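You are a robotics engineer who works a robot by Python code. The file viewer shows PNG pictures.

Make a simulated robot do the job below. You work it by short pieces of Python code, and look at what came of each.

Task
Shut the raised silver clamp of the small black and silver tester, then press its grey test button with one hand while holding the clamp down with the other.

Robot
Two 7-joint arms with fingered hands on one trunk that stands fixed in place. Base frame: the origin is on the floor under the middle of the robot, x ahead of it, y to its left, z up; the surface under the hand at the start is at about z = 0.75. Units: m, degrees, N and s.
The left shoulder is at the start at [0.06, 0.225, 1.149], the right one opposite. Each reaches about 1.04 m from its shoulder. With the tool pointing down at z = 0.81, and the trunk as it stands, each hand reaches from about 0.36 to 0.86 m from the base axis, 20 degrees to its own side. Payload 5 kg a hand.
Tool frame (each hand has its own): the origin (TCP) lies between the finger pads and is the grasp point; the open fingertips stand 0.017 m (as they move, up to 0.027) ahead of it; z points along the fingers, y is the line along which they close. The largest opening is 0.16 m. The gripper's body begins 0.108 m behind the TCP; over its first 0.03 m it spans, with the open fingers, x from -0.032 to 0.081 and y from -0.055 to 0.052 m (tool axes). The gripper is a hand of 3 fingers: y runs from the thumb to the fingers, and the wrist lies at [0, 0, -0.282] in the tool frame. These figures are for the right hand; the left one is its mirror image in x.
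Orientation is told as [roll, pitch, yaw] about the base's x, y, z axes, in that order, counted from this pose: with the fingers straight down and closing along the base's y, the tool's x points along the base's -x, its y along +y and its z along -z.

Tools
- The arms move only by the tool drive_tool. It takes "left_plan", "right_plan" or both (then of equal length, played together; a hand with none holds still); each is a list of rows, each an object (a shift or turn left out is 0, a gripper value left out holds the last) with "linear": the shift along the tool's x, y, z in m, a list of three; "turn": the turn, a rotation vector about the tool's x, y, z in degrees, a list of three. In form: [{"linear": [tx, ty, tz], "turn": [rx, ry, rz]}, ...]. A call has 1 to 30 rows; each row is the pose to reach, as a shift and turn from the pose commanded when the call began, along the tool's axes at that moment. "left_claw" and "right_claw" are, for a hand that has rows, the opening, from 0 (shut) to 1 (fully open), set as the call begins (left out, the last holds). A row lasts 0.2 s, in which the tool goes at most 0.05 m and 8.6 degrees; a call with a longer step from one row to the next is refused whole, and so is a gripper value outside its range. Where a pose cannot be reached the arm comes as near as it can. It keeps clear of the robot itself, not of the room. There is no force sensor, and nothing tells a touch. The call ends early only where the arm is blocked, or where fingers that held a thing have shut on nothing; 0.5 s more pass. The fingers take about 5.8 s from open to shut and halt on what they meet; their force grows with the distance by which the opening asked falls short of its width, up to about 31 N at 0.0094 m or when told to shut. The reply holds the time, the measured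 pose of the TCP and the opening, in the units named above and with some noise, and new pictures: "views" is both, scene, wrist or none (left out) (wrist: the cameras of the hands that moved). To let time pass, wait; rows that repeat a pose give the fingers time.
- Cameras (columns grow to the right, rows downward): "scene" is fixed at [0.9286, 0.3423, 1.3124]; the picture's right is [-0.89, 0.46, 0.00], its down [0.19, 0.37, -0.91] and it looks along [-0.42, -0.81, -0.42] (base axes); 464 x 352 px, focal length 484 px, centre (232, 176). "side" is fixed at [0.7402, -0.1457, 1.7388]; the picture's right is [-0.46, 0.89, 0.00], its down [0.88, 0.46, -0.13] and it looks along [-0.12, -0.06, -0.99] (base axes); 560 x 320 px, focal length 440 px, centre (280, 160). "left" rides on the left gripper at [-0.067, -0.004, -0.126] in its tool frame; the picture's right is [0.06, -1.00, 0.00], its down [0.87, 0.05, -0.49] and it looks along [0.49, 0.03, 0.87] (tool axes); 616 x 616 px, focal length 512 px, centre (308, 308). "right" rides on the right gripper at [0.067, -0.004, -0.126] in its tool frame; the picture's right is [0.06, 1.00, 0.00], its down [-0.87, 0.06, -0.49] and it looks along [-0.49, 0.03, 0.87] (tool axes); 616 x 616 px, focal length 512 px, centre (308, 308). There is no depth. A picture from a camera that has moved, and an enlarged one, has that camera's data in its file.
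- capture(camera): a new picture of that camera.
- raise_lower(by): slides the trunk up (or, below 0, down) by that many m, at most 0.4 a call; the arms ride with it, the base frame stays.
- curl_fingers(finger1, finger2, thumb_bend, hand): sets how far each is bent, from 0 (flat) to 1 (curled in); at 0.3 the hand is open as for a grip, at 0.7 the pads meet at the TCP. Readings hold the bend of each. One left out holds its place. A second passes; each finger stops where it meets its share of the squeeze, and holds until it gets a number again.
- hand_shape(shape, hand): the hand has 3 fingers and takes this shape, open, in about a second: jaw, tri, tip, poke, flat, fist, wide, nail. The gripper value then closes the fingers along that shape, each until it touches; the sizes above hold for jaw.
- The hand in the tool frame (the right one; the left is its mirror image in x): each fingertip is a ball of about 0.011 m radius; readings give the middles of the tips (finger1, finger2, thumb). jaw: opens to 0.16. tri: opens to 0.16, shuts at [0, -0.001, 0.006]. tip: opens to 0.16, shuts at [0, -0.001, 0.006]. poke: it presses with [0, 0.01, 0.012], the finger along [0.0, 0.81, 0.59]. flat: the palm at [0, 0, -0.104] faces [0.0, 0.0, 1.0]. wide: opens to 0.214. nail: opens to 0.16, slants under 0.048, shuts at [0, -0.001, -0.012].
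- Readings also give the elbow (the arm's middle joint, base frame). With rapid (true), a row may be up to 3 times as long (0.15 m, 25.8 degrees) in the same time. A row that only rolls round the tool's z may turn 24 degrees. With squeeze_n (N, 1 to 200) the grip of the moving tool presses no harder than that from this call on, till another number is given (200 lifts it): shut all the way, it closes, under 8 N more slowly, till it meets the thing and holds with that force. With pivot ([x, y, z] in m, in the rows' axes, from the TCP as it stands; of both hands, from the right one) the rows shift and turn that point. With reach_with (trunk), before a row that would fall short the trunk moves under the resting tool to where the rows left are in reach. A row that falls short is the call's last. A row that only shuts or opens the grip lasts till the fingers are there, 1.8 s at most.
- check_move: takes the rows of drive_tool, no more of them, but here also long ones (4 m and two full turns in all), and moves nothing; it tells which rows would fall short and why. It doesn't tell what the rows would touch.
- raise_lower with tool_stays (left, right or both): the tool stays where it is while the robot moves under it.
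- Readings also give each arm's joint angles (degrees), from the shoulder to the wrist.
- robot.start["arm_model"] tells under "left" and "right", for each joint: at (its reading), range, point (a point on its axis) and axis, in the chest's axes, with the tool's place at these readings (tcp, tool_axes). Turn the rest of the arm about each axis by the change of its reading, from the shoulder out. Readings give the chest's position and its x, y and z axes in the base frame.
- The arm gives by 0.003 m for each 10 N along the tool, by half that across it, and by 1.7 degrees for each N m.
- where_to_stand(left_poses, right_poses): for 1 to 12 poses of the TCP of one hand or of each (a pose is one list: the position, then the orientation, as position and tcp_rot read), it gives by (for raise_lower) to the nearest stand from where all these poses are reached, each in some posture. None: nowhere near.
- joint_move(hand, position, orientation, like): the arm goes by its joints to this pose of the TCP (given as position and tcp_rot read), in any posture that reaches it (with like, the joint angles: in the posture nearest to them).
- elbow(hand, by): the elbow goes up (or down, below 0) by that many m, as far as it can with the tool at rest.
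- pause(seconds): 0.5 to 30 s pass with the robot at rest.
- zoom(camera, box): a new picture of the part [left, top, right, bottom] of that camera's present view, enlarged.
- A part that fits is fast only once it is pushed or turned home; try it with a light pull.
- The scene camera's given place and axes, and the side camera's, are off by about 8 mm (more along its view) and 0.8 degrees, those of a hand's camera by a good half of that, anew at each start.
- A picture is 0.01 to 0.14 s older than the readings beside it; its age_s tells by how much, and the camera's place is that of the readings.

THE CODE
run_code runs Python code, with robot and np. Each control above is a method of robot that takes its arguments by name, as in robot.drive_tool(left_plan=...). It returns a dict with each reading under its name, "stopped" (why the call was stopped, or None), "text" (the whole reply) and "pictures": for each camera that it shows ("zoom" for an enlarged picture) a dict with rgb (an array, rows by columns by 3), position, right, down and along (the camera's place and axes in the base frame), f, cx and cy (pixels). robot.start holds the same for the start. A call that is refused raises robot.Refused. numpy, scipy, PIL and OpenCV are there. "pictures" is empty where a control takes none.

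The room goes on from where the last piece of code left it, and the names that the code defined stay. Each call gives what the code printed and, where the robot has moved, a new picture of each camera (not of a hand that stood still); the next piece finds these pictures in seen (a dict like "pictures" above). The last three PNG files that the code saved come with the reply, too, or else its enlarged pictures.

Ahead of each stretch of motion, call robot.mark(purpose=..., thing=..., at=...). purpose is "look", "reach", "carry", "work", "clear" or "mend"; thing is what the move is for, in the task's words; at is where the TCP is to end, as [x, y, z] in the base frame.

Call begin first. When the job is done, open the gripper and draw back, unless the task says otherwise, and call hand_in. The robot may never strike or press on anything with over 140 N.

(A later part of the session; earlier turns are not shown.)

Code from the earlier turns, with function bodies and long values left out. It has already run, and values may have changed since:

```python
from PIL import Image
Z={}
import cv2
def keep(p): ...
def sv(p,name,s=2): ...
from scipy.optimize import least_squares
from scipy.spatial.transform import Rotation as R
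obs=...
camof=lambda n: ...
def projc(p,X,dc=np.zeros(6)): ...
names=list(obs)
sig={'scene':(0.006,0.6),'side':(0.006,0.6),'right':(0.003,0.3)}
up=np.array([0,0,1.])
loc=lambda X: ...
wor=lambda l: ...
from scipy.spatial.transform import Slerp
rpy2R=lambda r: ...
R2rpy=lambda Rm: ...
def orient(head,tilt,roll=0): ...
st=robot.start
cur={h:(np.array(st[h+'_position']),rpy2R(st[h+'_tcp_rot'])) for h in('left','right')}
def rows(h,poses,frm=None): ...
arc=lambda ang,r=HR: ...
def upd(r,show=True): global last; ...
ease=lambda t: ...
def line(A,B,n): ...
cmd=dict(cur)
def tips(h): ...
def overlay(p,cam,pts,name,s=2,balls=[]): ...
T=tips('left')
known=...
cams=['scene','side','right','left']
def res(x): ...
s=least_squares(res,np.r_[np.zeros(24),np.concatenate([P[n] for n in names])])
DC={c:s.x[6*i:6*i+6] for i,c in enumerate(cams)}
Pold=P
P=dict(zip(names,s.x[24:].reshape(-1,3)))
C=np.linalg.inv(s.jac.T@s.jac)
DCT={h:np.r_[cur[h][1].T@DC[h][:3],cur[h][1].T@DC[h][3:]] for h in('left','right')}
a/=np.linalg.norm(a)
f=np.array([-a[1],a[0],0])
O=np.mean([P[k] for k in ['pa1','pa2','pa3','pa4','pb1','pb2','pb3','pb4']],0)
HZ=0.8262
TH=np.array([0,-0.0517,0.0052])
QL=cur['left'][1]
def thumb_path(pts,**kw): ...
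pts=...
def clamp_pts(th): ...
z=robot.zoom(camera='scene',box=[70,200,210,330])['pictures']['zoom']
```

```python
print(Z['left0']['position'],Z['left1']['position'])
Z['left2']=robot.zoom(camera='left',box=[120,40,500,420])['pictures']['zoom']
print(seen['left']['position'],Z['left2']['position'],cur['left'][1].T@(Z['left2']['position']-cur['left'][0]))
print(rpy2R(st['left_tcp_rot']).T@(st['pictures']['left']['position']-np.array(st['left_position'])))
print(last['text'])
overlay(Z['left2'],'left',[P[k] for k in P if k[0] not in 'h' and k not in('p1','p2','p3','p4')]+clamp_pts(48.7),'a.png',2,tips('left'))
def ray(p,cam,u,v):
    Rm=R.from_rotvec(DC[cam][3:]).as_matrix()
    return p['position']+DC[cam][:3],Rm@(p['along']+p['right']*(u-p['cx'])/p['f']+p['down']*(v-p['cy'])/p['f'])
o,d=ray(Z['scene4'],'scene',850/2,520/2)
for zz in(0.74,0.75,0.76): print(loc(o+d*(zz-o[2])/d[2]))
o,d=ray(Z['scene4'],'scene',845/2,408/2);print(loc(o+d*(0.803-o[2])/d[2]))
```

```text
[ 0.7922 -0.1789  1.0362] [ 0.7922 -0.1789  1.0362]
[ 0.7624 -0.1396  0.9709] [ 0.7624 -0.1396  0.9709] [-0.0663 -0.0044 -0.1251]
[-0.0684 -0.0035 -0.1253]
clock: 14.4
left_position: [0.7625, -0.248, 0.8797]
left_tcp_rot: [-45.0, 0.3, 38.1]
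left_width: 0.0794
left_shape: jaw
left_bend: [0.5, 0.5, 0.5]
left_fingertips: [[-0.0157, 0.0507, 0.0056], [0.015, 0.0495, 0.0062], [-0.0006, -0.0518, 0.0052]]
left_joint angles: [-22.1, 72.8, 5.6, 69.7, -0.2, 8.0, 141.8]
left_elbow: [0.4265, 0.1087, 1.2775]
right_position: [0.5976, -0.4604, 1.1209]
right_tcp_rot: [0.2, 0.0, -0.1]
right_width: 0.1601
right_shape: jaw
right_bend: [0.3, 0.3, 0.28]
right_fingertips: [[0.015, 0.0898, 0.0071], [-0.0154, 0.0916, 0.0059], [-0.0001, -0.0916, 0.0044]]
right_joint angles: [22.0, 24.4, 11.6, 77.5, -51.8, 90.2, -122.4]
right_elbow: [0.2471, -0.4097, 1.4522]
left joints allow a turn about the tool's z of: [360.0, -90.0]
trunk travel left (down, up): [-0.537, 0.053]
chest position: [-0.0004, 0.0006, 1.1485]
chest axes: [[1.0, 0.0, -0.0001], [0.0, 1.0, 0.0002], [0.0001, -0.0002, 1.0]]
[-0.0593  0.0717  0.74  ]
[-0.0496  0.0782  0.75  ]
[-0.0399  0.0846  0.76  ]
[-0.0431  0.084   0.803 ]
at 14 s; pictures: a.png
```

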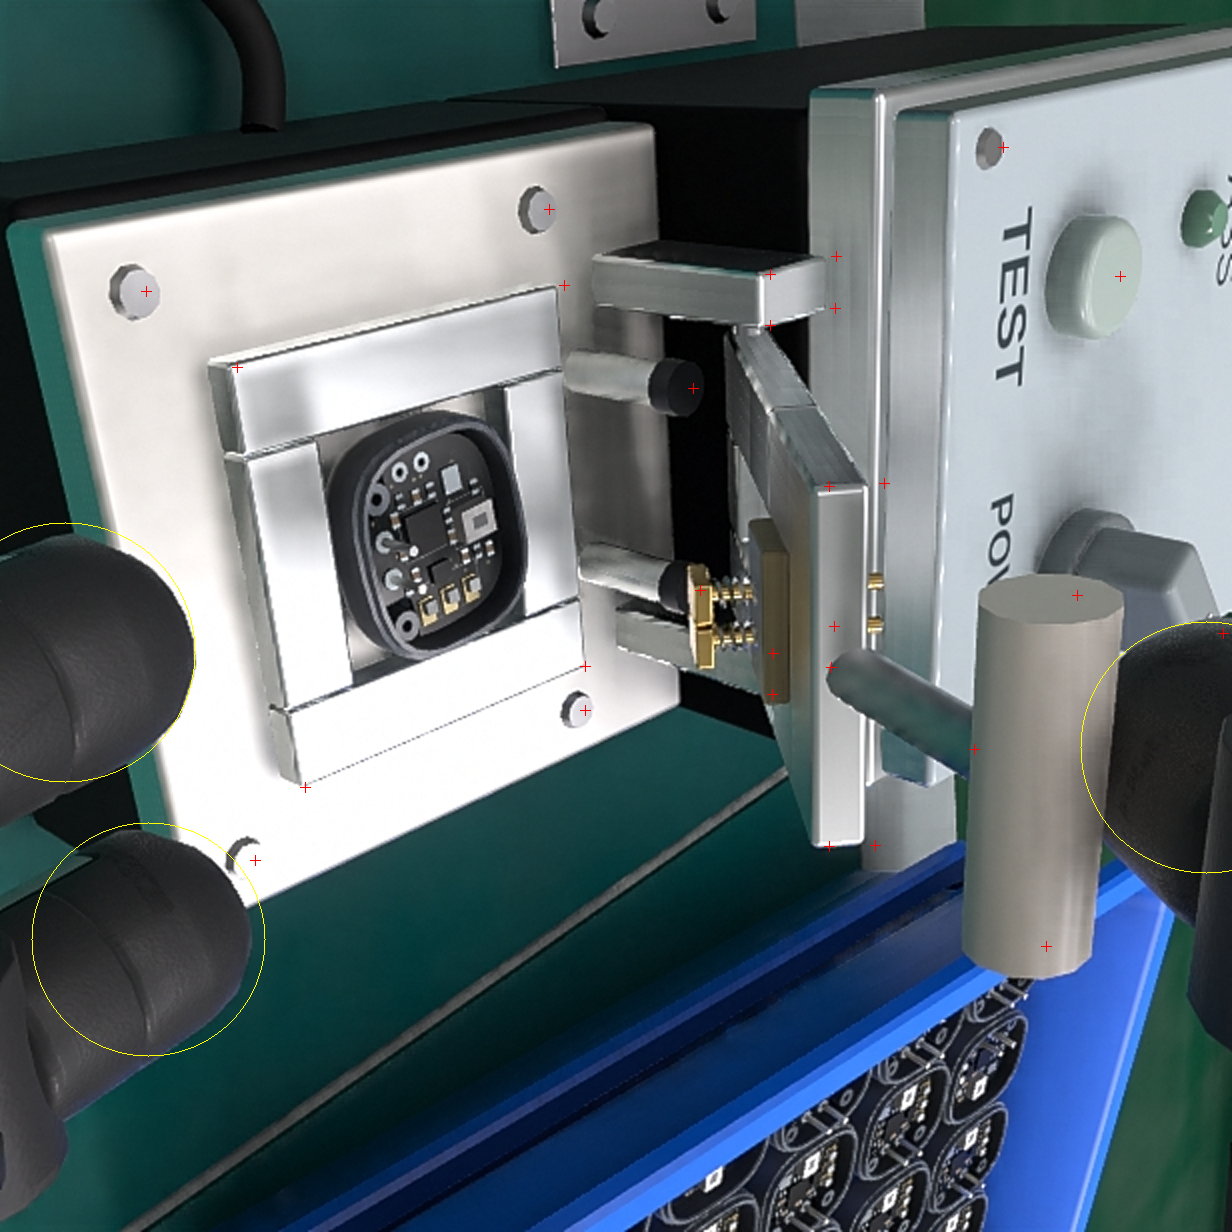

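```python
QL=cur['left'][1]
cmd['left']=(wor([-0.001,0.0375,0.9137])-QL@TH,QL)
gs=[64,59,52,45,38,32,27,23,20,18,17,16.5]
ps=[]
for g in gs:
    t=(66.5-g)/50
    Q=Slerp([0,1],R.from_matrix([QL,orient(-52,34)]))(t).as_matrix()
    ps.append((arc(g,0.0955+0.004*t)-Q@TH,Q))
rw=rows('left',ps,cmd['left'])
c=robot.check_move(left_plan=rw)['text'];print(c);assert c.startswith('every row')
robot.mark(purpose='work',thing='shut the raised silver clamp',at=[float(x) for x in ps[-1][0]])
upd(robot.drive_tool(left_plan=rw));cmd['left']=ps[-1];QL=ps[-1][1]
print('aim',loc(arc(16.5,0.0995)),[loc(t) for t in tips('left')])
z=robot.zoom(camera='scene',box=[70,230,210,340])['pictures']['zoom']
overlay(z,'scene',clamp_pts(0),'a.png',2,tips('left'))
z=robot.zoom(camera='right',box=[320,250,540,470])['pictures']['zoom']
overlay(z,'right',clamp_pts(0),'b.png',2,tips('left'))
sv(robot.zoom(camera='left',box=[300,80,600,380])['pictures']['zoom'],'c.png')
```

```text
every row is in reach
left fingertips at the last pose, as now bent (base frame): [[0.714, -0.158, 0.797], [0.691, -0.177, 0.797], [0.754, -0.234, 0.855]]
clock: 16.9
left_position: [0.7259, -0.1976, 0.8302]
left_tcp_rot: [-34.0, -0.1, 38.2]
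left_width: 0.0792
left_shape: jaw
left_bend: [0.5, 0.5, 0.5]
left_fingertips: [[-0.0157, 0.0507, 0.0056], [0.015, 0.0495, 0.0062], [-0.0006, -0.0518, 0.0052]]
left_joint angles: [-25.5, 71.4, -2.7, 75.0, 0.3, 13.8, 142.4]
left_elbow: [0.4169, 0.0969, 1.2897]
right_position: [0.5976, -0.4603, 1.1209]
right_tcp_rot: [0.2, 0.0, -0.1]
right_width: 0.1601
right_shape: jaw
right_bend: [0.3, 0.3, 0.28]
right_fingertips: [[0.015, 0.0898, 0.0071], [-0.0154, 0.0916, 0.0059], [-0.0001, -0.0916, 0.0044]]
right_joint angles: [22.0, 24.4, 11.6, 77.5, -51.8, 90.2, -122.4]
right_elbow: [0.2471, -0.4097, 1.4522]
left joints allow a turn about the tool's z of: [360.0, -90.0]
trunk travel left (down, up): [-0.537, 0.053]
chest position: [-0.0005, 0.0007, 1.1485]
chest axes: [[1.0, 0.0, -0.0001], [0.0, 1.0, 0.0001], [0.0001, -0.0001, 1.0]]
aim [0.     0.0954 0.8545] [array([0.0163, 0.179 , 0.7972]), array([-0.0144,  0.1776,  0.7974]), array([0.0012, 0.0942, 0.8549])]
at 17 s; pictures: scene, left, side, a.png, b.png, c.png
```

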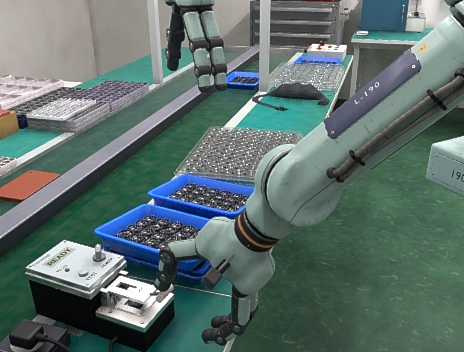

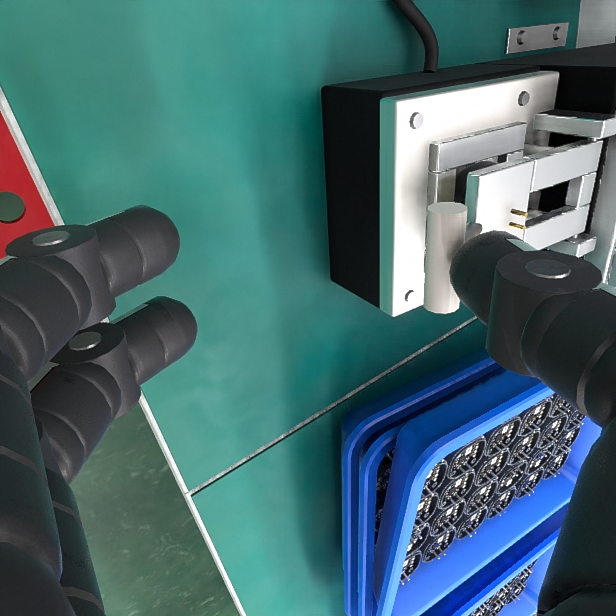

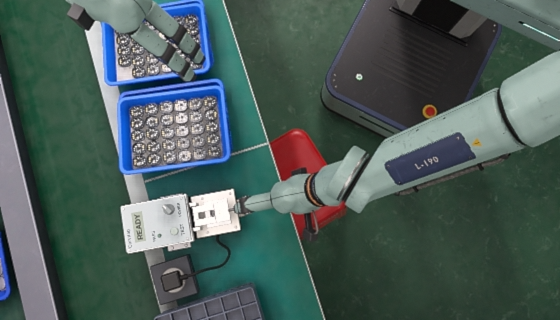

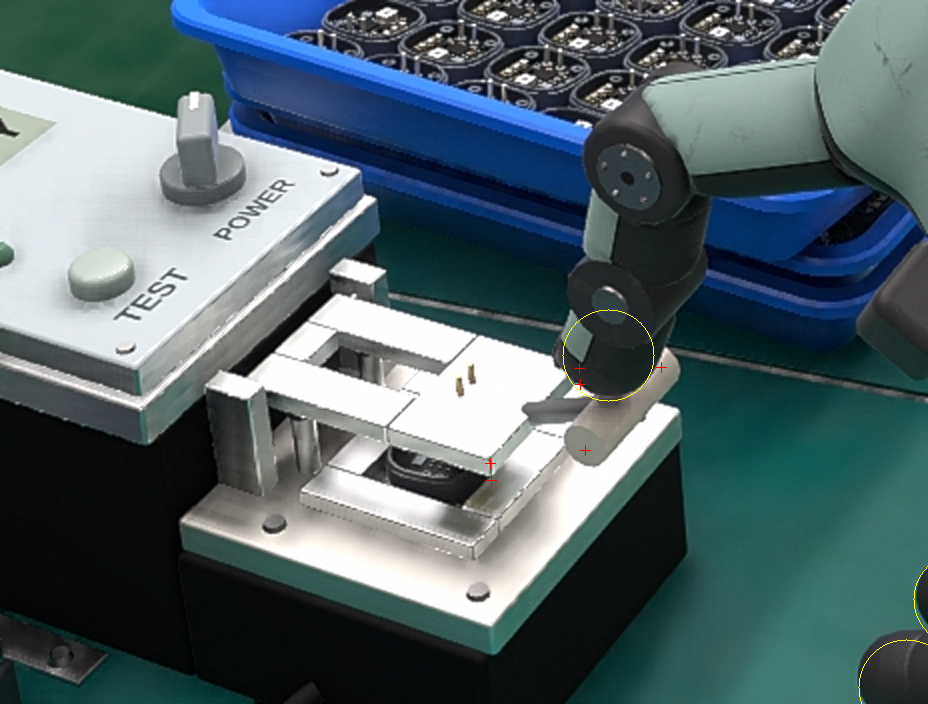

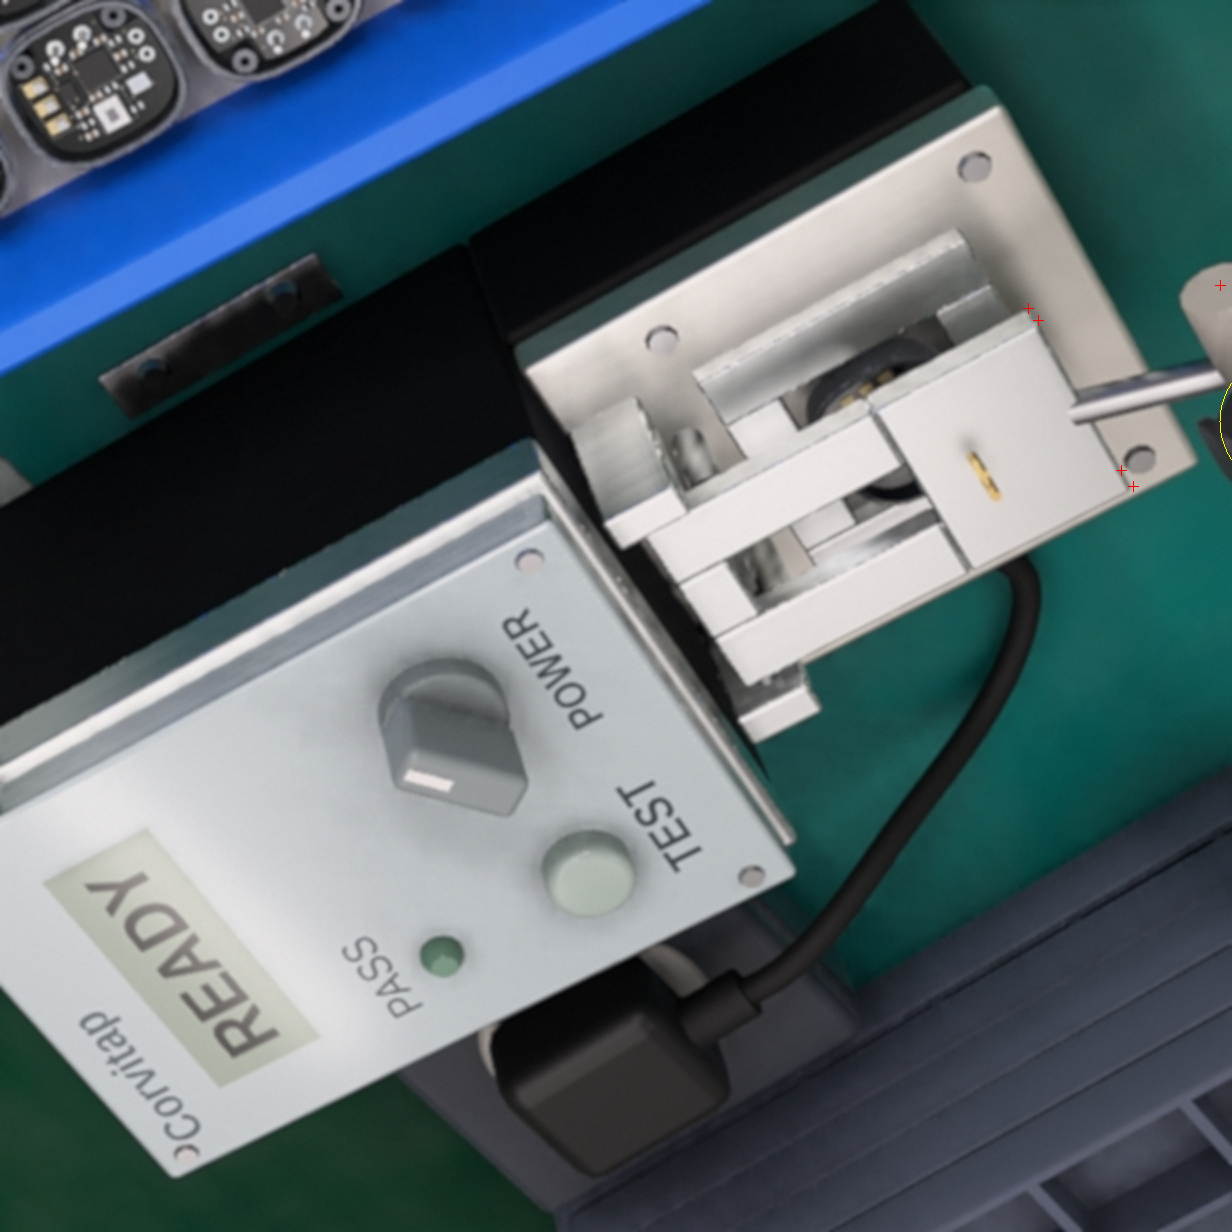

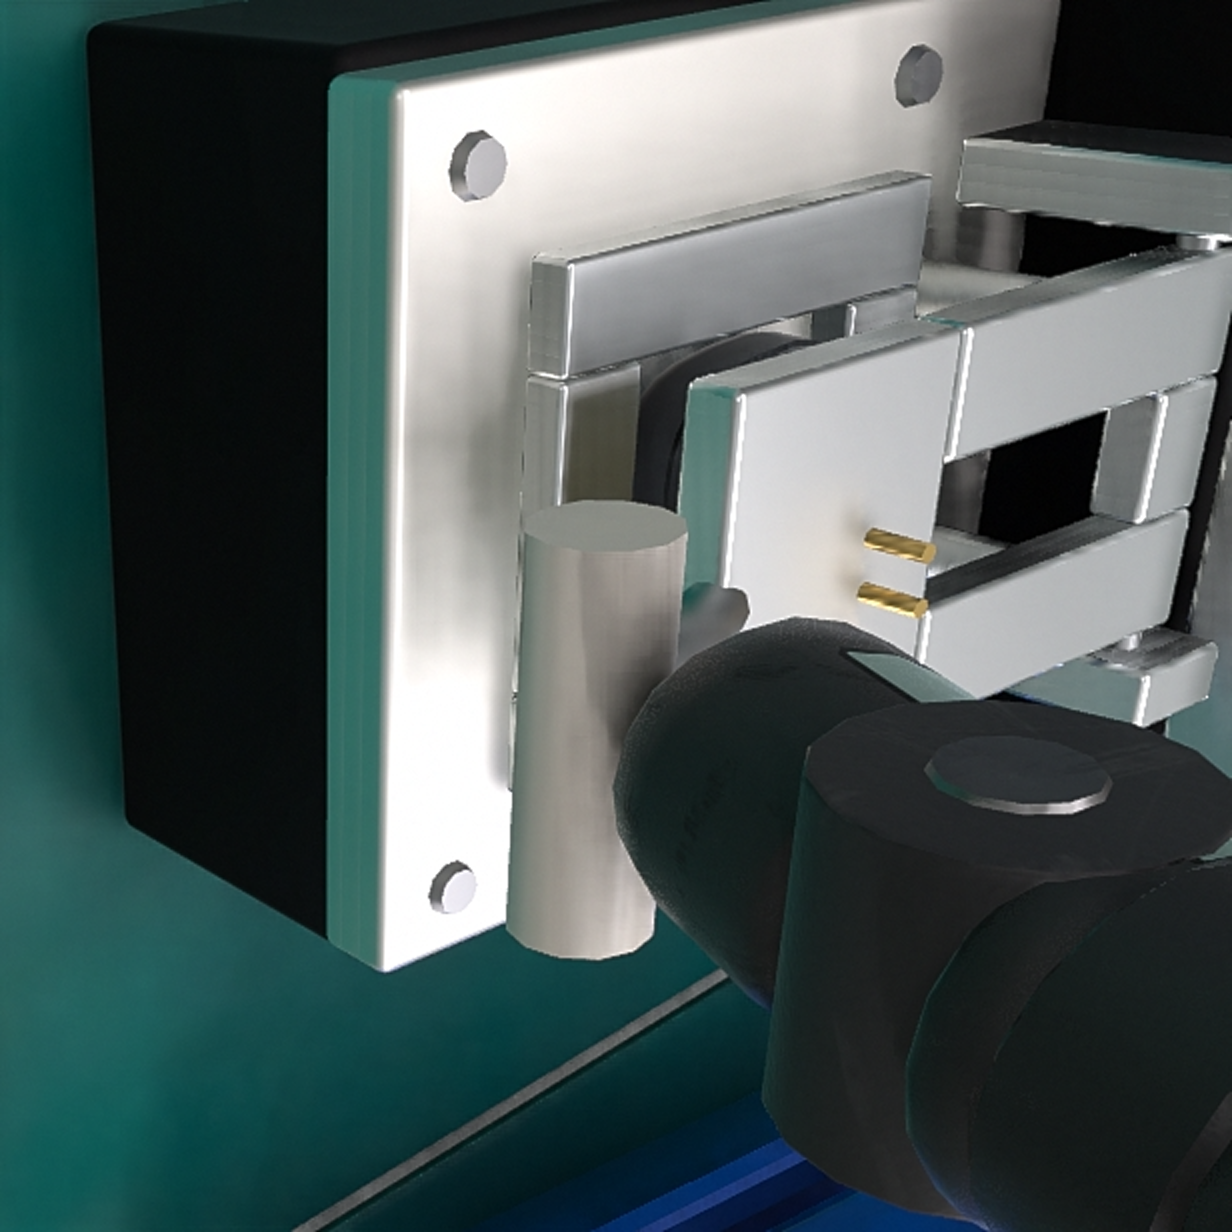

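```python
QR=rpy2R([0,-30,0]);F1=np.array([0.015,0.063,0.006])
B=P['btn'].copy()
cmd['right']=cur['right']
goal=(B+[0,0,0.011+0.014]-QR@F1,QR)
n=14
ps=line(cmd['right'],goal,n)
ps=[(p+np.array([0,0,0.12*ease((i+1)/n)*(1-ease((i+1)/n))]),Q) for i,(p,Q) in enumerate(ps)]
pl=[(cmd['left'][0]+np.array([0,0,-0.003])*min(1,(i+1)/4)+f*0.0008*min(1,(i+1)/4),QL) for i in range(n)]
rr=rows('right',ps,cmd['right']);rl=rows('left',pl,cmd['left'])
c=robot.check_move(right_plan=rr,left_plan=rl)['text'];print(c);assert c.startswith('every row')
robot.mark(purpose='reach',thing='grey test button, while holding the clamp down',at=[float(x) for x in goal[0]])
upd(robot.drive_tool(right_plan=rr,left_plan=rl,right_claw=0.65));cmd['right']=goal;cmd['left']=pl[-1]
print(goal[0],'B',loc(B),[loc(t) for t in tips('right')],loc(tips('left')[2]))
DC['right']=np.r_[cur['right'][1]@DCT['right'][:3],cur['right'][1]@DCT['right'][3:]]
Z['scene6']=robot.zoom(camera='scene',box=[40,215,190,325])['pictures']['zoom']
overlay(Z['scene6'],'scene',clamp_pts(0)+[B],'a.png',2,tips('left')+tips('right'))
Z['right6']=robot.zoom(camera='right',box=[366,130,616,380])['pictures']['zoom']
overlay(Z['right6'],'right',[B,P['t1'],P['t2'],P['knob']],'b.png',2,tips('right'))
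```

```text
every row is in reach
left fingertips at the last pose, as now bent (base frame): [[0.714, -0.158, 0.794], [0.69, -0.176, 0.794], [0.754, -0.233, 0.852]]
right fingertips at the last pose, as now bent (base frame): [[0.854, -0.3, 0.878], [0.879, -0.299, 0.894], [0.866, -0.482, 0.887]]
clock: 20.1
left_position: [0.7262, -0.1986, 0.8284]
left_tcp_rot: [-34.3, -0.2, 38.1]
left_width: 0.0795
left_shape: jaw
left_bend: [0.5, 0.5, 0.5]
left_fingertips: [[-0.0157, 0.0507, 0.0056], [0.015, 0.0495, 0.0062], [-0.0007, -0.052, 0.0035]]
left_joint angles: [-25.3, 71.6, -2.5, 75.2, 0.6, 13.0, 142.4]
left_elbow: [0.4138, 0.0984, 1.2903]
right_position: [0.8627, -0.3886, 0.8914]
right_tcp_rot: [-0.1, -29.8, 0.3]
right_width: 0.1039
right_shape: jaw
right_bend: [0.44, 0.44, 0.44]
right_fingertips: [[0.0152, 0.0618, 0.0074], [-0.0146, 0.0616, 0.0055], [0.0001, -0.0645, 0.0044]]
right_joint angles: [19.4, 57.1, 12.0, 63.8, -48.4, 34.9, -91.0]
right_elbow: [0.401, -0.3938, 1.285]
left joints allow a turn about the tool's z of: [360.0, -90.0]
right joints allow a turn about the tool's z of: [330.0, -90.0]
trunk travel left (down, up): [-0.537, 0.053]
chest position: [-0.0004, 0.0006, 1.1485]
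chest axes: [[1.0, -0.0001, -0.0001], [0.0001, 1.0, 0.0002], [0.0001, -0.0002, 1.0]]
[ 0.8643 -0.3895  0.8927] B [ 0.022  -0.0406  0.855 ] [array([ 0.0207, -0.0401,  0.8773]), array([ 0.0402, -0.0555,  0.8938]), array([-0.0477, -0.1468,  0.8876])] [0.0008 0.0942 0.8548]
at 20 s; pictures: scene, right, side, a.png, b.png
```

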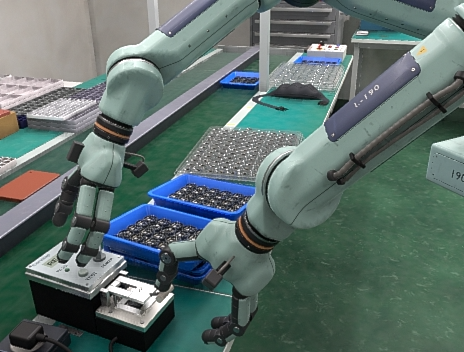

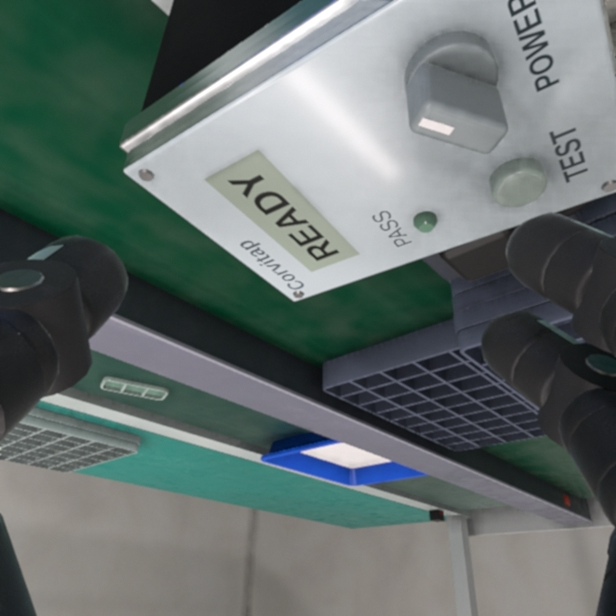

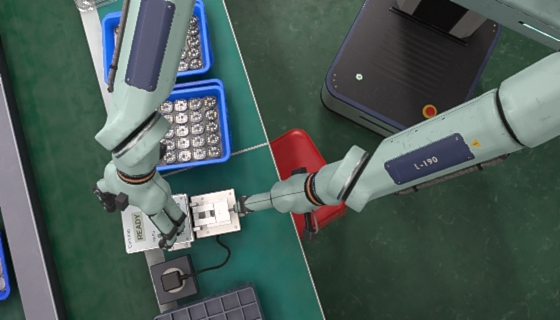

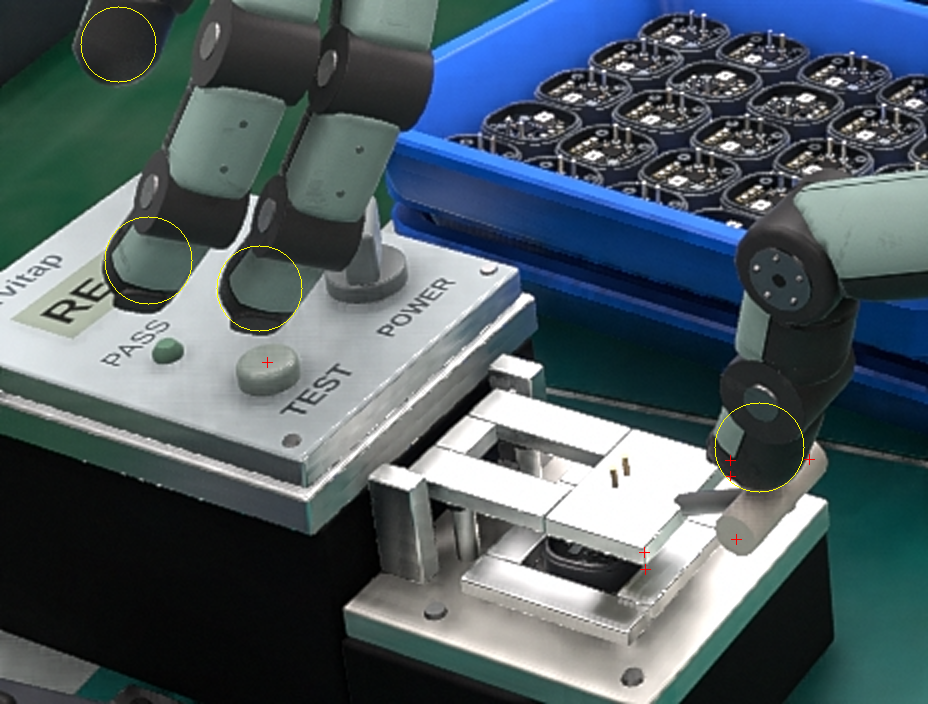

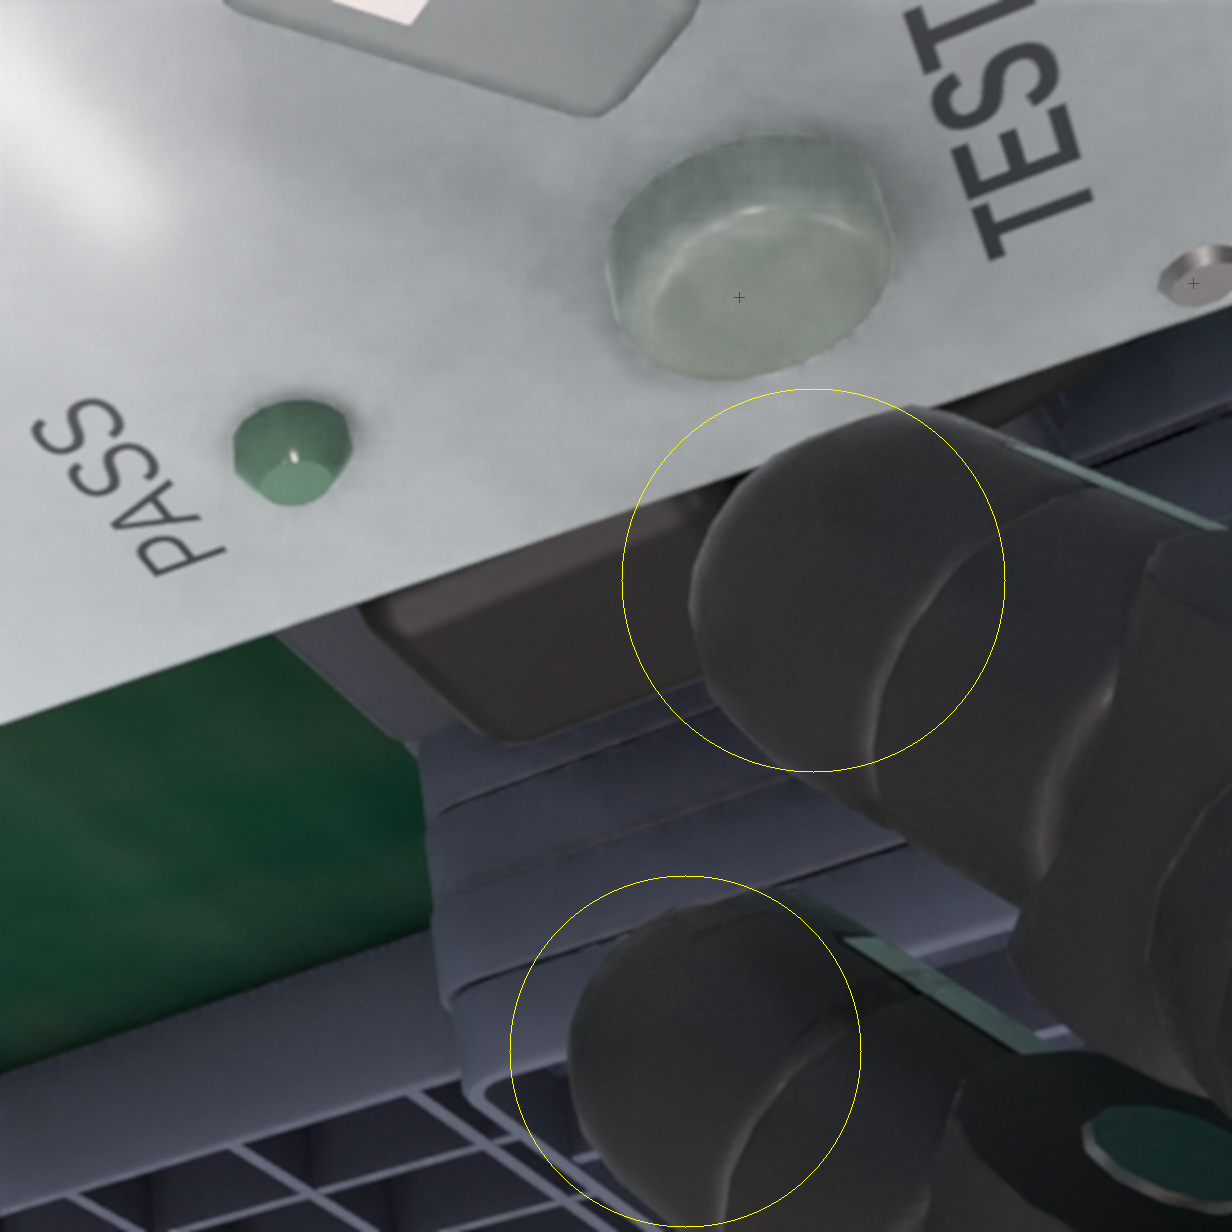

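```python
def shift_right(ds,**kw):
    ps=[(cmd['right'][0]+np.array(d),QR) for d in ds]
    r=robot.drive_tool(right_plan=rows('right',ps,cmd['right']),**kw);upd(r,False);cmd['right']=ps[-1]
    print(r['clock'],r['stopped'],r['right_position'],r['right_tcp_rot'],r['right_fingertips'],loc(tips('right')[0]),'L',loc(tips('left')[2]))
robot.mark(purpose='work',thing='press the grey test button while holding the clamp down',at=[float(x) for x in cur['right'][0]+[0.001,-0.002,-0.016]])
shift_right([(0.0006,-0.0012,-0.003),(0.001,-0.002,-0.008),(0.001,-0.002,-0.012),(0.001,-0.002,-0.0145),(0.001,-0.002,-0.016)])
sv(robot.zoom(camera='scene',box=[40,225,160,315])['pictures']['zoom'],'a.png')
sv(robot.zoom(camera='right',box=[366,130,616,380])['pictures']['zoom'],'b.png',1.5)
```

```text
21.5 None [0.8634, -0.3911, 0.8774] [0.3, -30.1, 0.0] [[0.0142, 0.0635, 0.0068], [-0.0146, 0.0616, 0.0055], [0.0001, -0.0645, 0.0044]] [ 0.0214 -0.0415  0.8647] L [-0.0008  0.0942  0.8533]
at 21 s; pictures: scene, right, side, a.png, b.png
```

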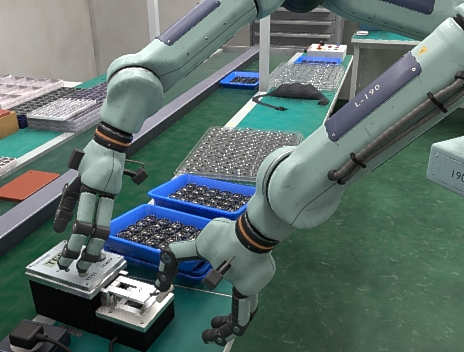

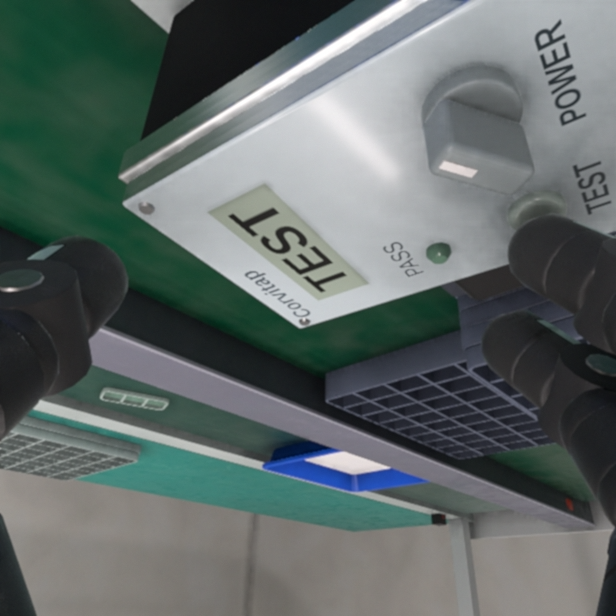

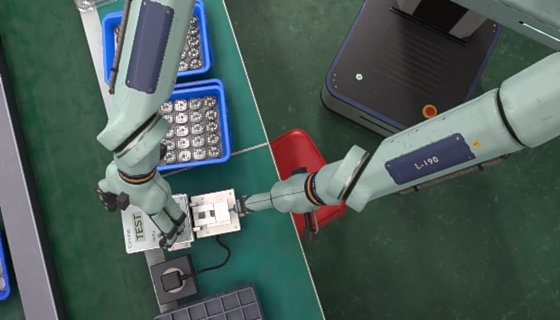

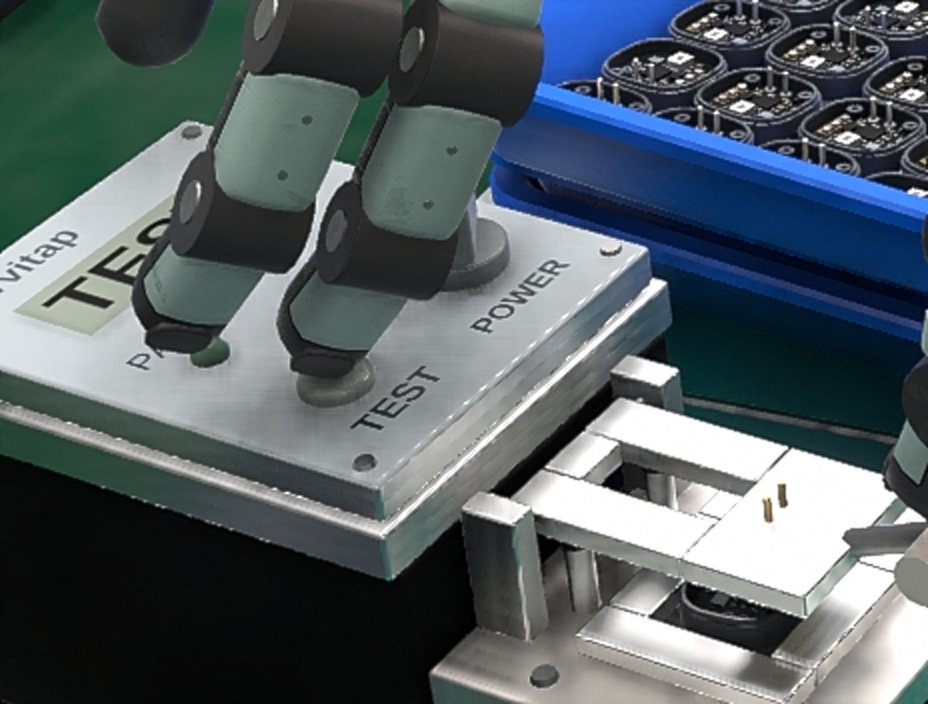

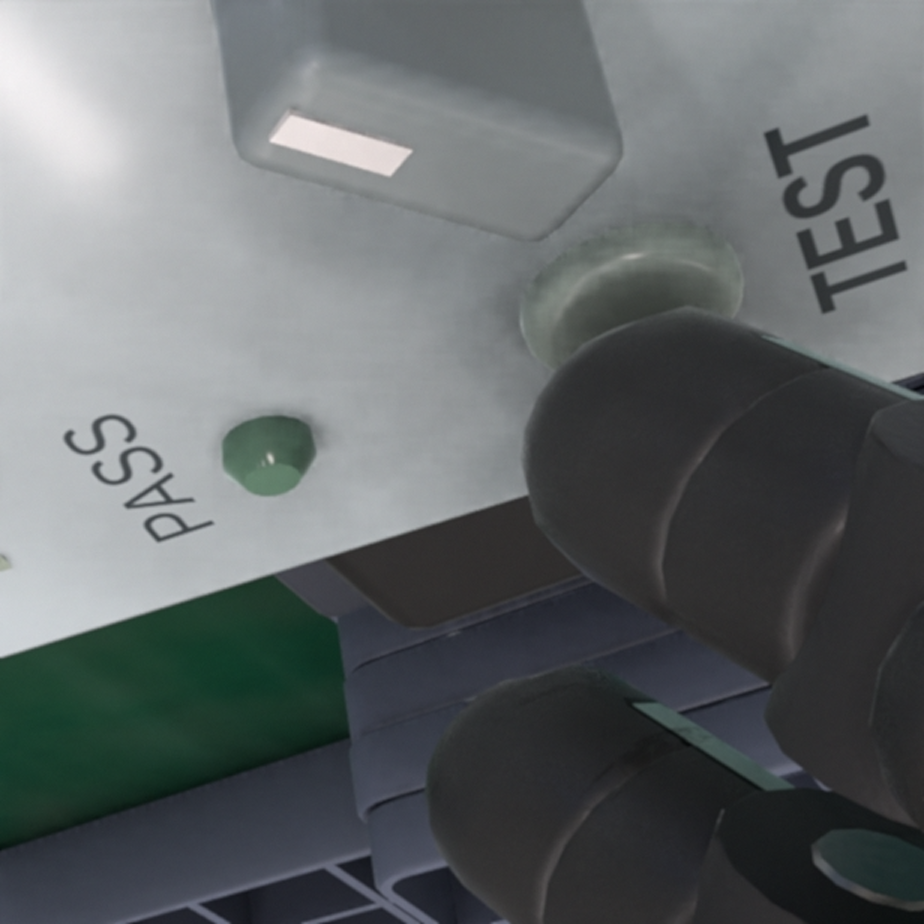

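```python
upd(robot.pause(seconds=1.0),False)
Image.fromarray(robot.capture(camera='right')['pictures']['right']['rgb']).save('a.png')
```

```text
at 22 s; pictures: scene, side, a.png
```

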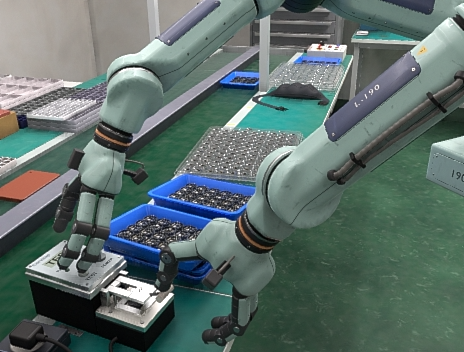

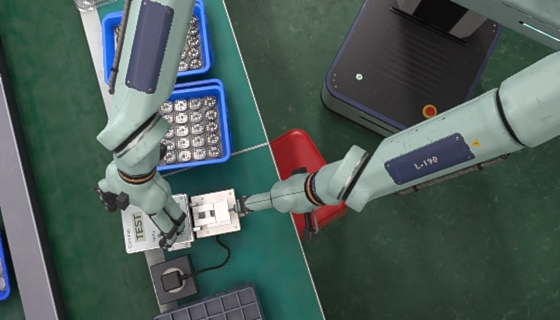

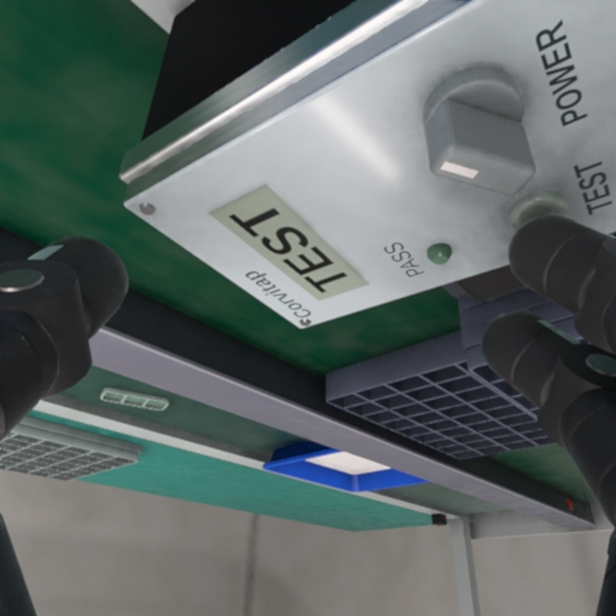

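```python
robot.mark(purpose='clear',thing='grey test button',at=[float(x) for x in cur['right'][0]+[-0.07,-0.03,0.13]])
n=10
shift_right([(-0.07*ease(i/n)**2,-0.03*ease(i/n)**2,0.13*ease(i/n)) for i in range(1,n+1)],right_claw=1.0)
sv(robot.zoom(camera='scene',box=[20,220,190,345])['pictures']['zoom'],'a.png')
```

```text
25.0 None [0.7966, -0.4228, 1.0067] [-0.1, -30.0, 0.2] [[0.0154, 0.0909, 0.006], [-0.0152, 0.0897, 0.0062], [0.0005, -0.0925, 0.0059]] [-0.0351 -0.0027  0.9937] L [-0.0009  0.0943  0.8534]
at 25 s; pictures: scene, right, side, a.png
```

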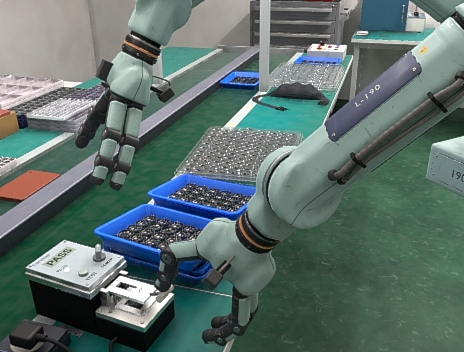

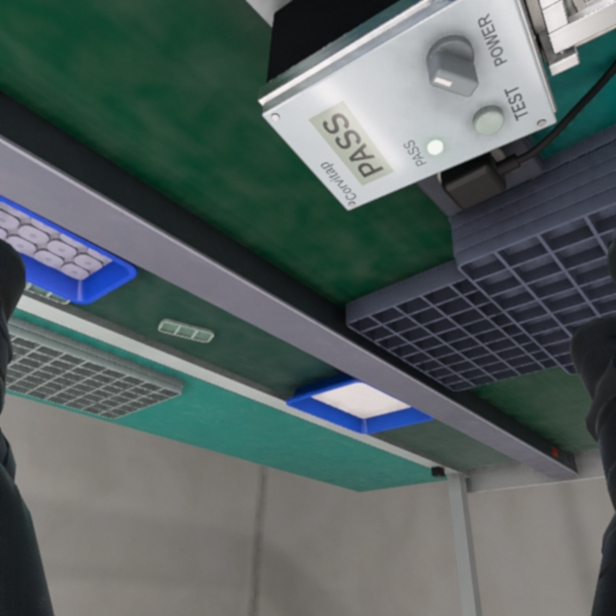

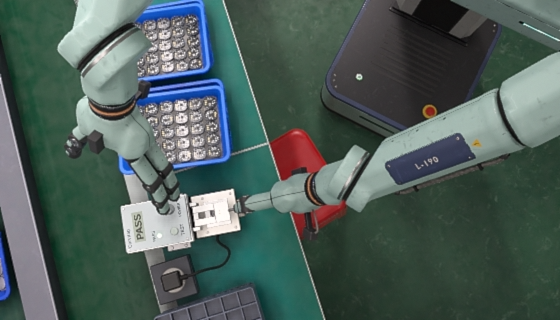

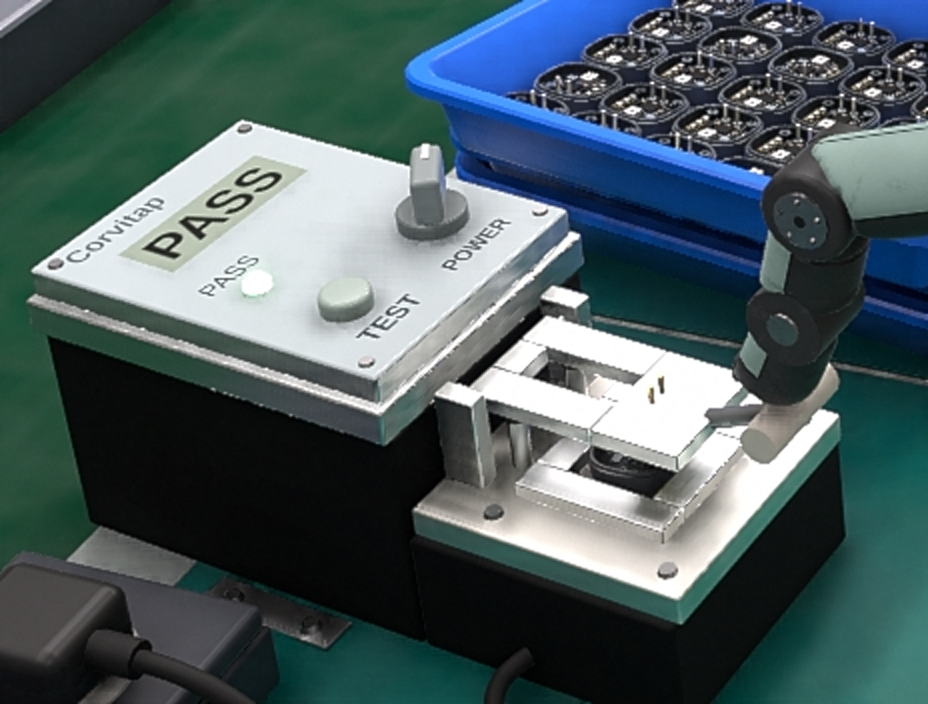

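```python
cmd['left']=cur['left'];QL=cur['left'][1]
pts=[arc(g,0.0985) for g in(16.5,18.5,22,26.5,31,34)]
robot.mark(purpose='clear',thing='silver clamp',at=[float(x) for x in pts[-1]-QL@TH])
thumb_path(pts)
sv(robot.zoom(camera='scene',box=[20,220,190,345])['pictures']['zoom'],'a.png')
```

```text
None [0.7334, -0.2089, 0.8532] [-34.0, -0.2, 38.1] [[-0.0157, 0.0507, 0.0056], [0.015, 0.0495, 0.0062], [0.0001, -0.052, 0.0041]]
aim [0.     0.0817 0.8813] tips [array([0.0154, 0.1654, 0.8203]), array([-0.0153,  0.1641,  0.8203]), array([-0.0007,  0.0811,  0.8789])]
at 27 s; pictures: scene, left, side, a.png
```

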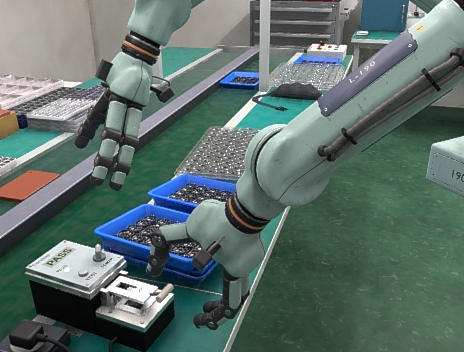

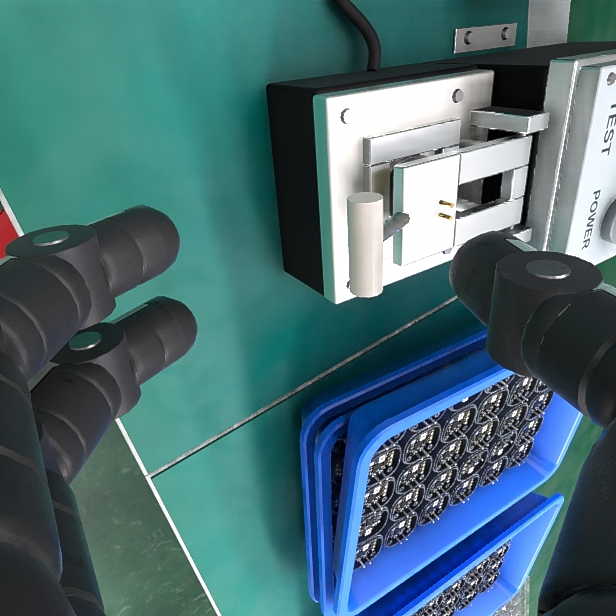

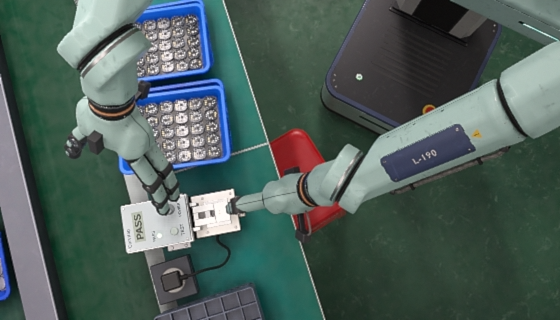

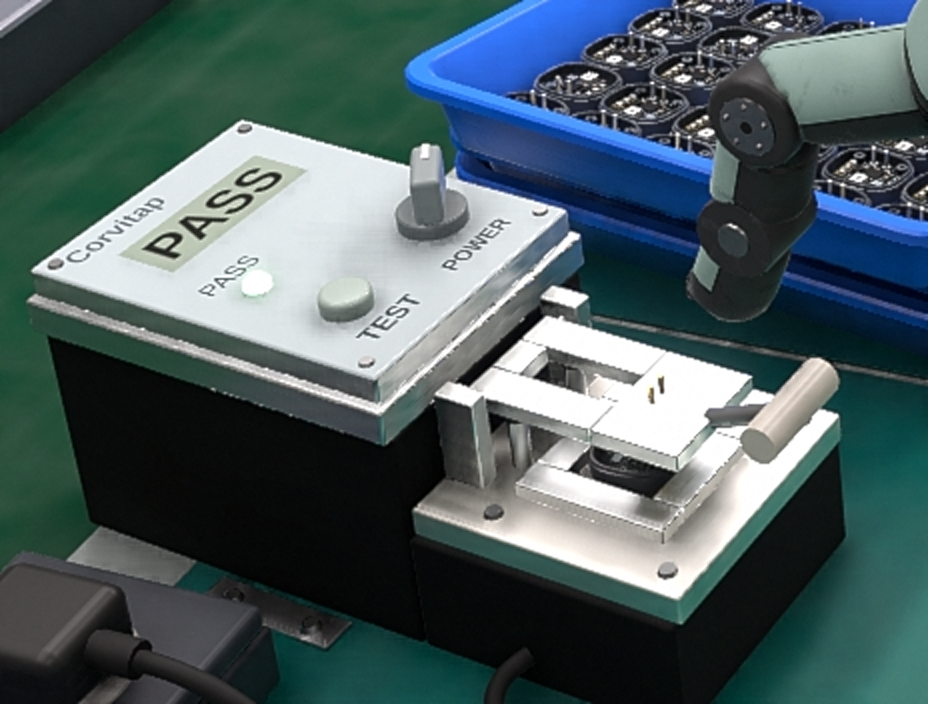

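```python
goal=(cur['left'][0]+f*0.10+up*0.13,cur['left'][1])
rl=rows('left',line(cur['left'],goal,12))
c=robot.check_move(left_plan=rl)['text'];assert c.startswith('every row'),c
robot.mark(purpose='clear',thing='silver clamp',at=[float(x) for x in goal[0]])
upd(robot.drive_tool(left_plan=rl,left_claw=1.0))
z=robot.zoom(camera='scene',box=[20,220,190,345])['pictures']['zoom']
overlay(z,'scene',clamp_pts(0)+[P[k] for k in('knob','btn','s3','s4','t1','t2')],'a.png',2)
```

```text
clock: 29.2
left_position: [0.6721, -0.127, 0.9854]
left_tcp_rot: [-34.0, -0.2, 38.1]
left_width: 0.1596
left_shape: jaw
left_bend: [0.3, 0.3, 0.3]
left_fingertips: [[-0.0149, 0.091, 0.0066], [0.0153, 0.0911, 0.007], [-0.0003, -0.0922, 0.0051]]
left_joint angles: [-27.4, 47.2, -3.6, 95.4, -2.0, 18.2, 142.8]
left_elbow: [0.3447, 0.1723, 1.4293]
right_position: [0.796, -0.4227, 1.0045]
right_tcp_rot: [-0.1, -30.0, 0.3]
right_width: 0.1594
right_shape: jaw
right_bend: [0.3, 0.3, 0.3]
right_fingertips: [[0.0154, 0.0909, 0.006], [-0.0152, 0.0897, 0.0062], [0.0005, -0.0925, 0.0059]]
right_joint angles: [23.3, 39.4, 14.9, 78.5, -45.8, 38.2, -94.7]
right_elbow: [0.3235, -0.4193, 1.3815]
left joints allow a turn about the tool's z of: [360.0, -90.0]
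trunk travel left (down, up): [-0.537, 0.053]
chest position: [-0.0005, 0.0006, 1.1486]
chest axes: [[1.0, 0.0, -0.0001], [0.0, 1.0, 0.0002], [0.0001, -0.0002, 1.0]]
at 29 s; pictures: scene, left, side, a.png
```

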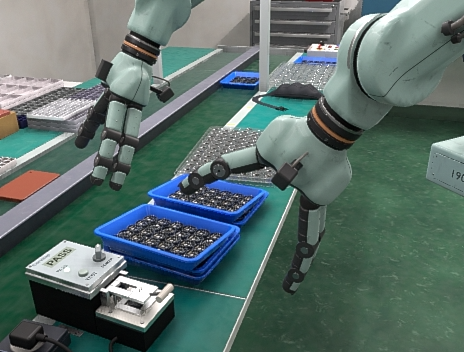

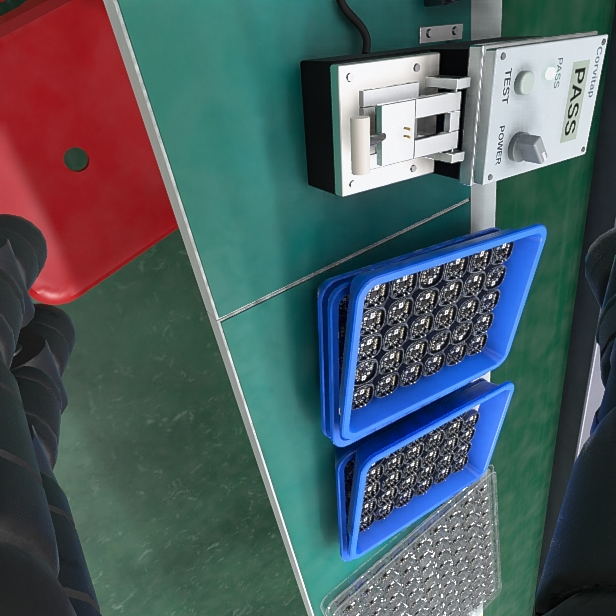

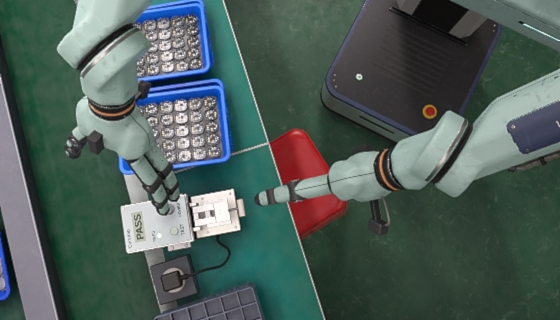

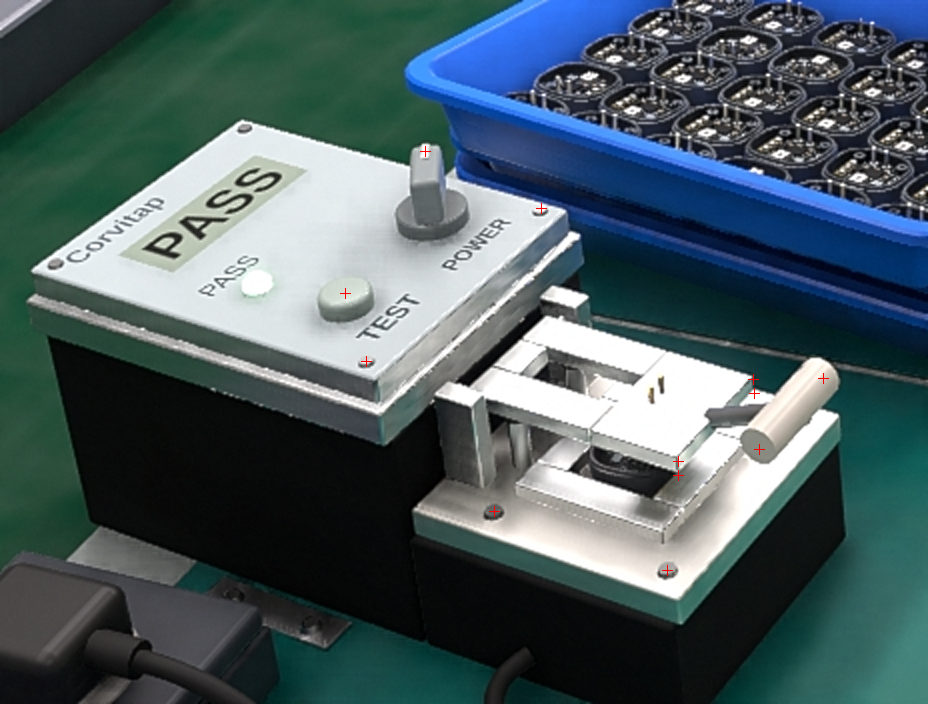

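Request:
hand_in()

```text
Handed in.
```

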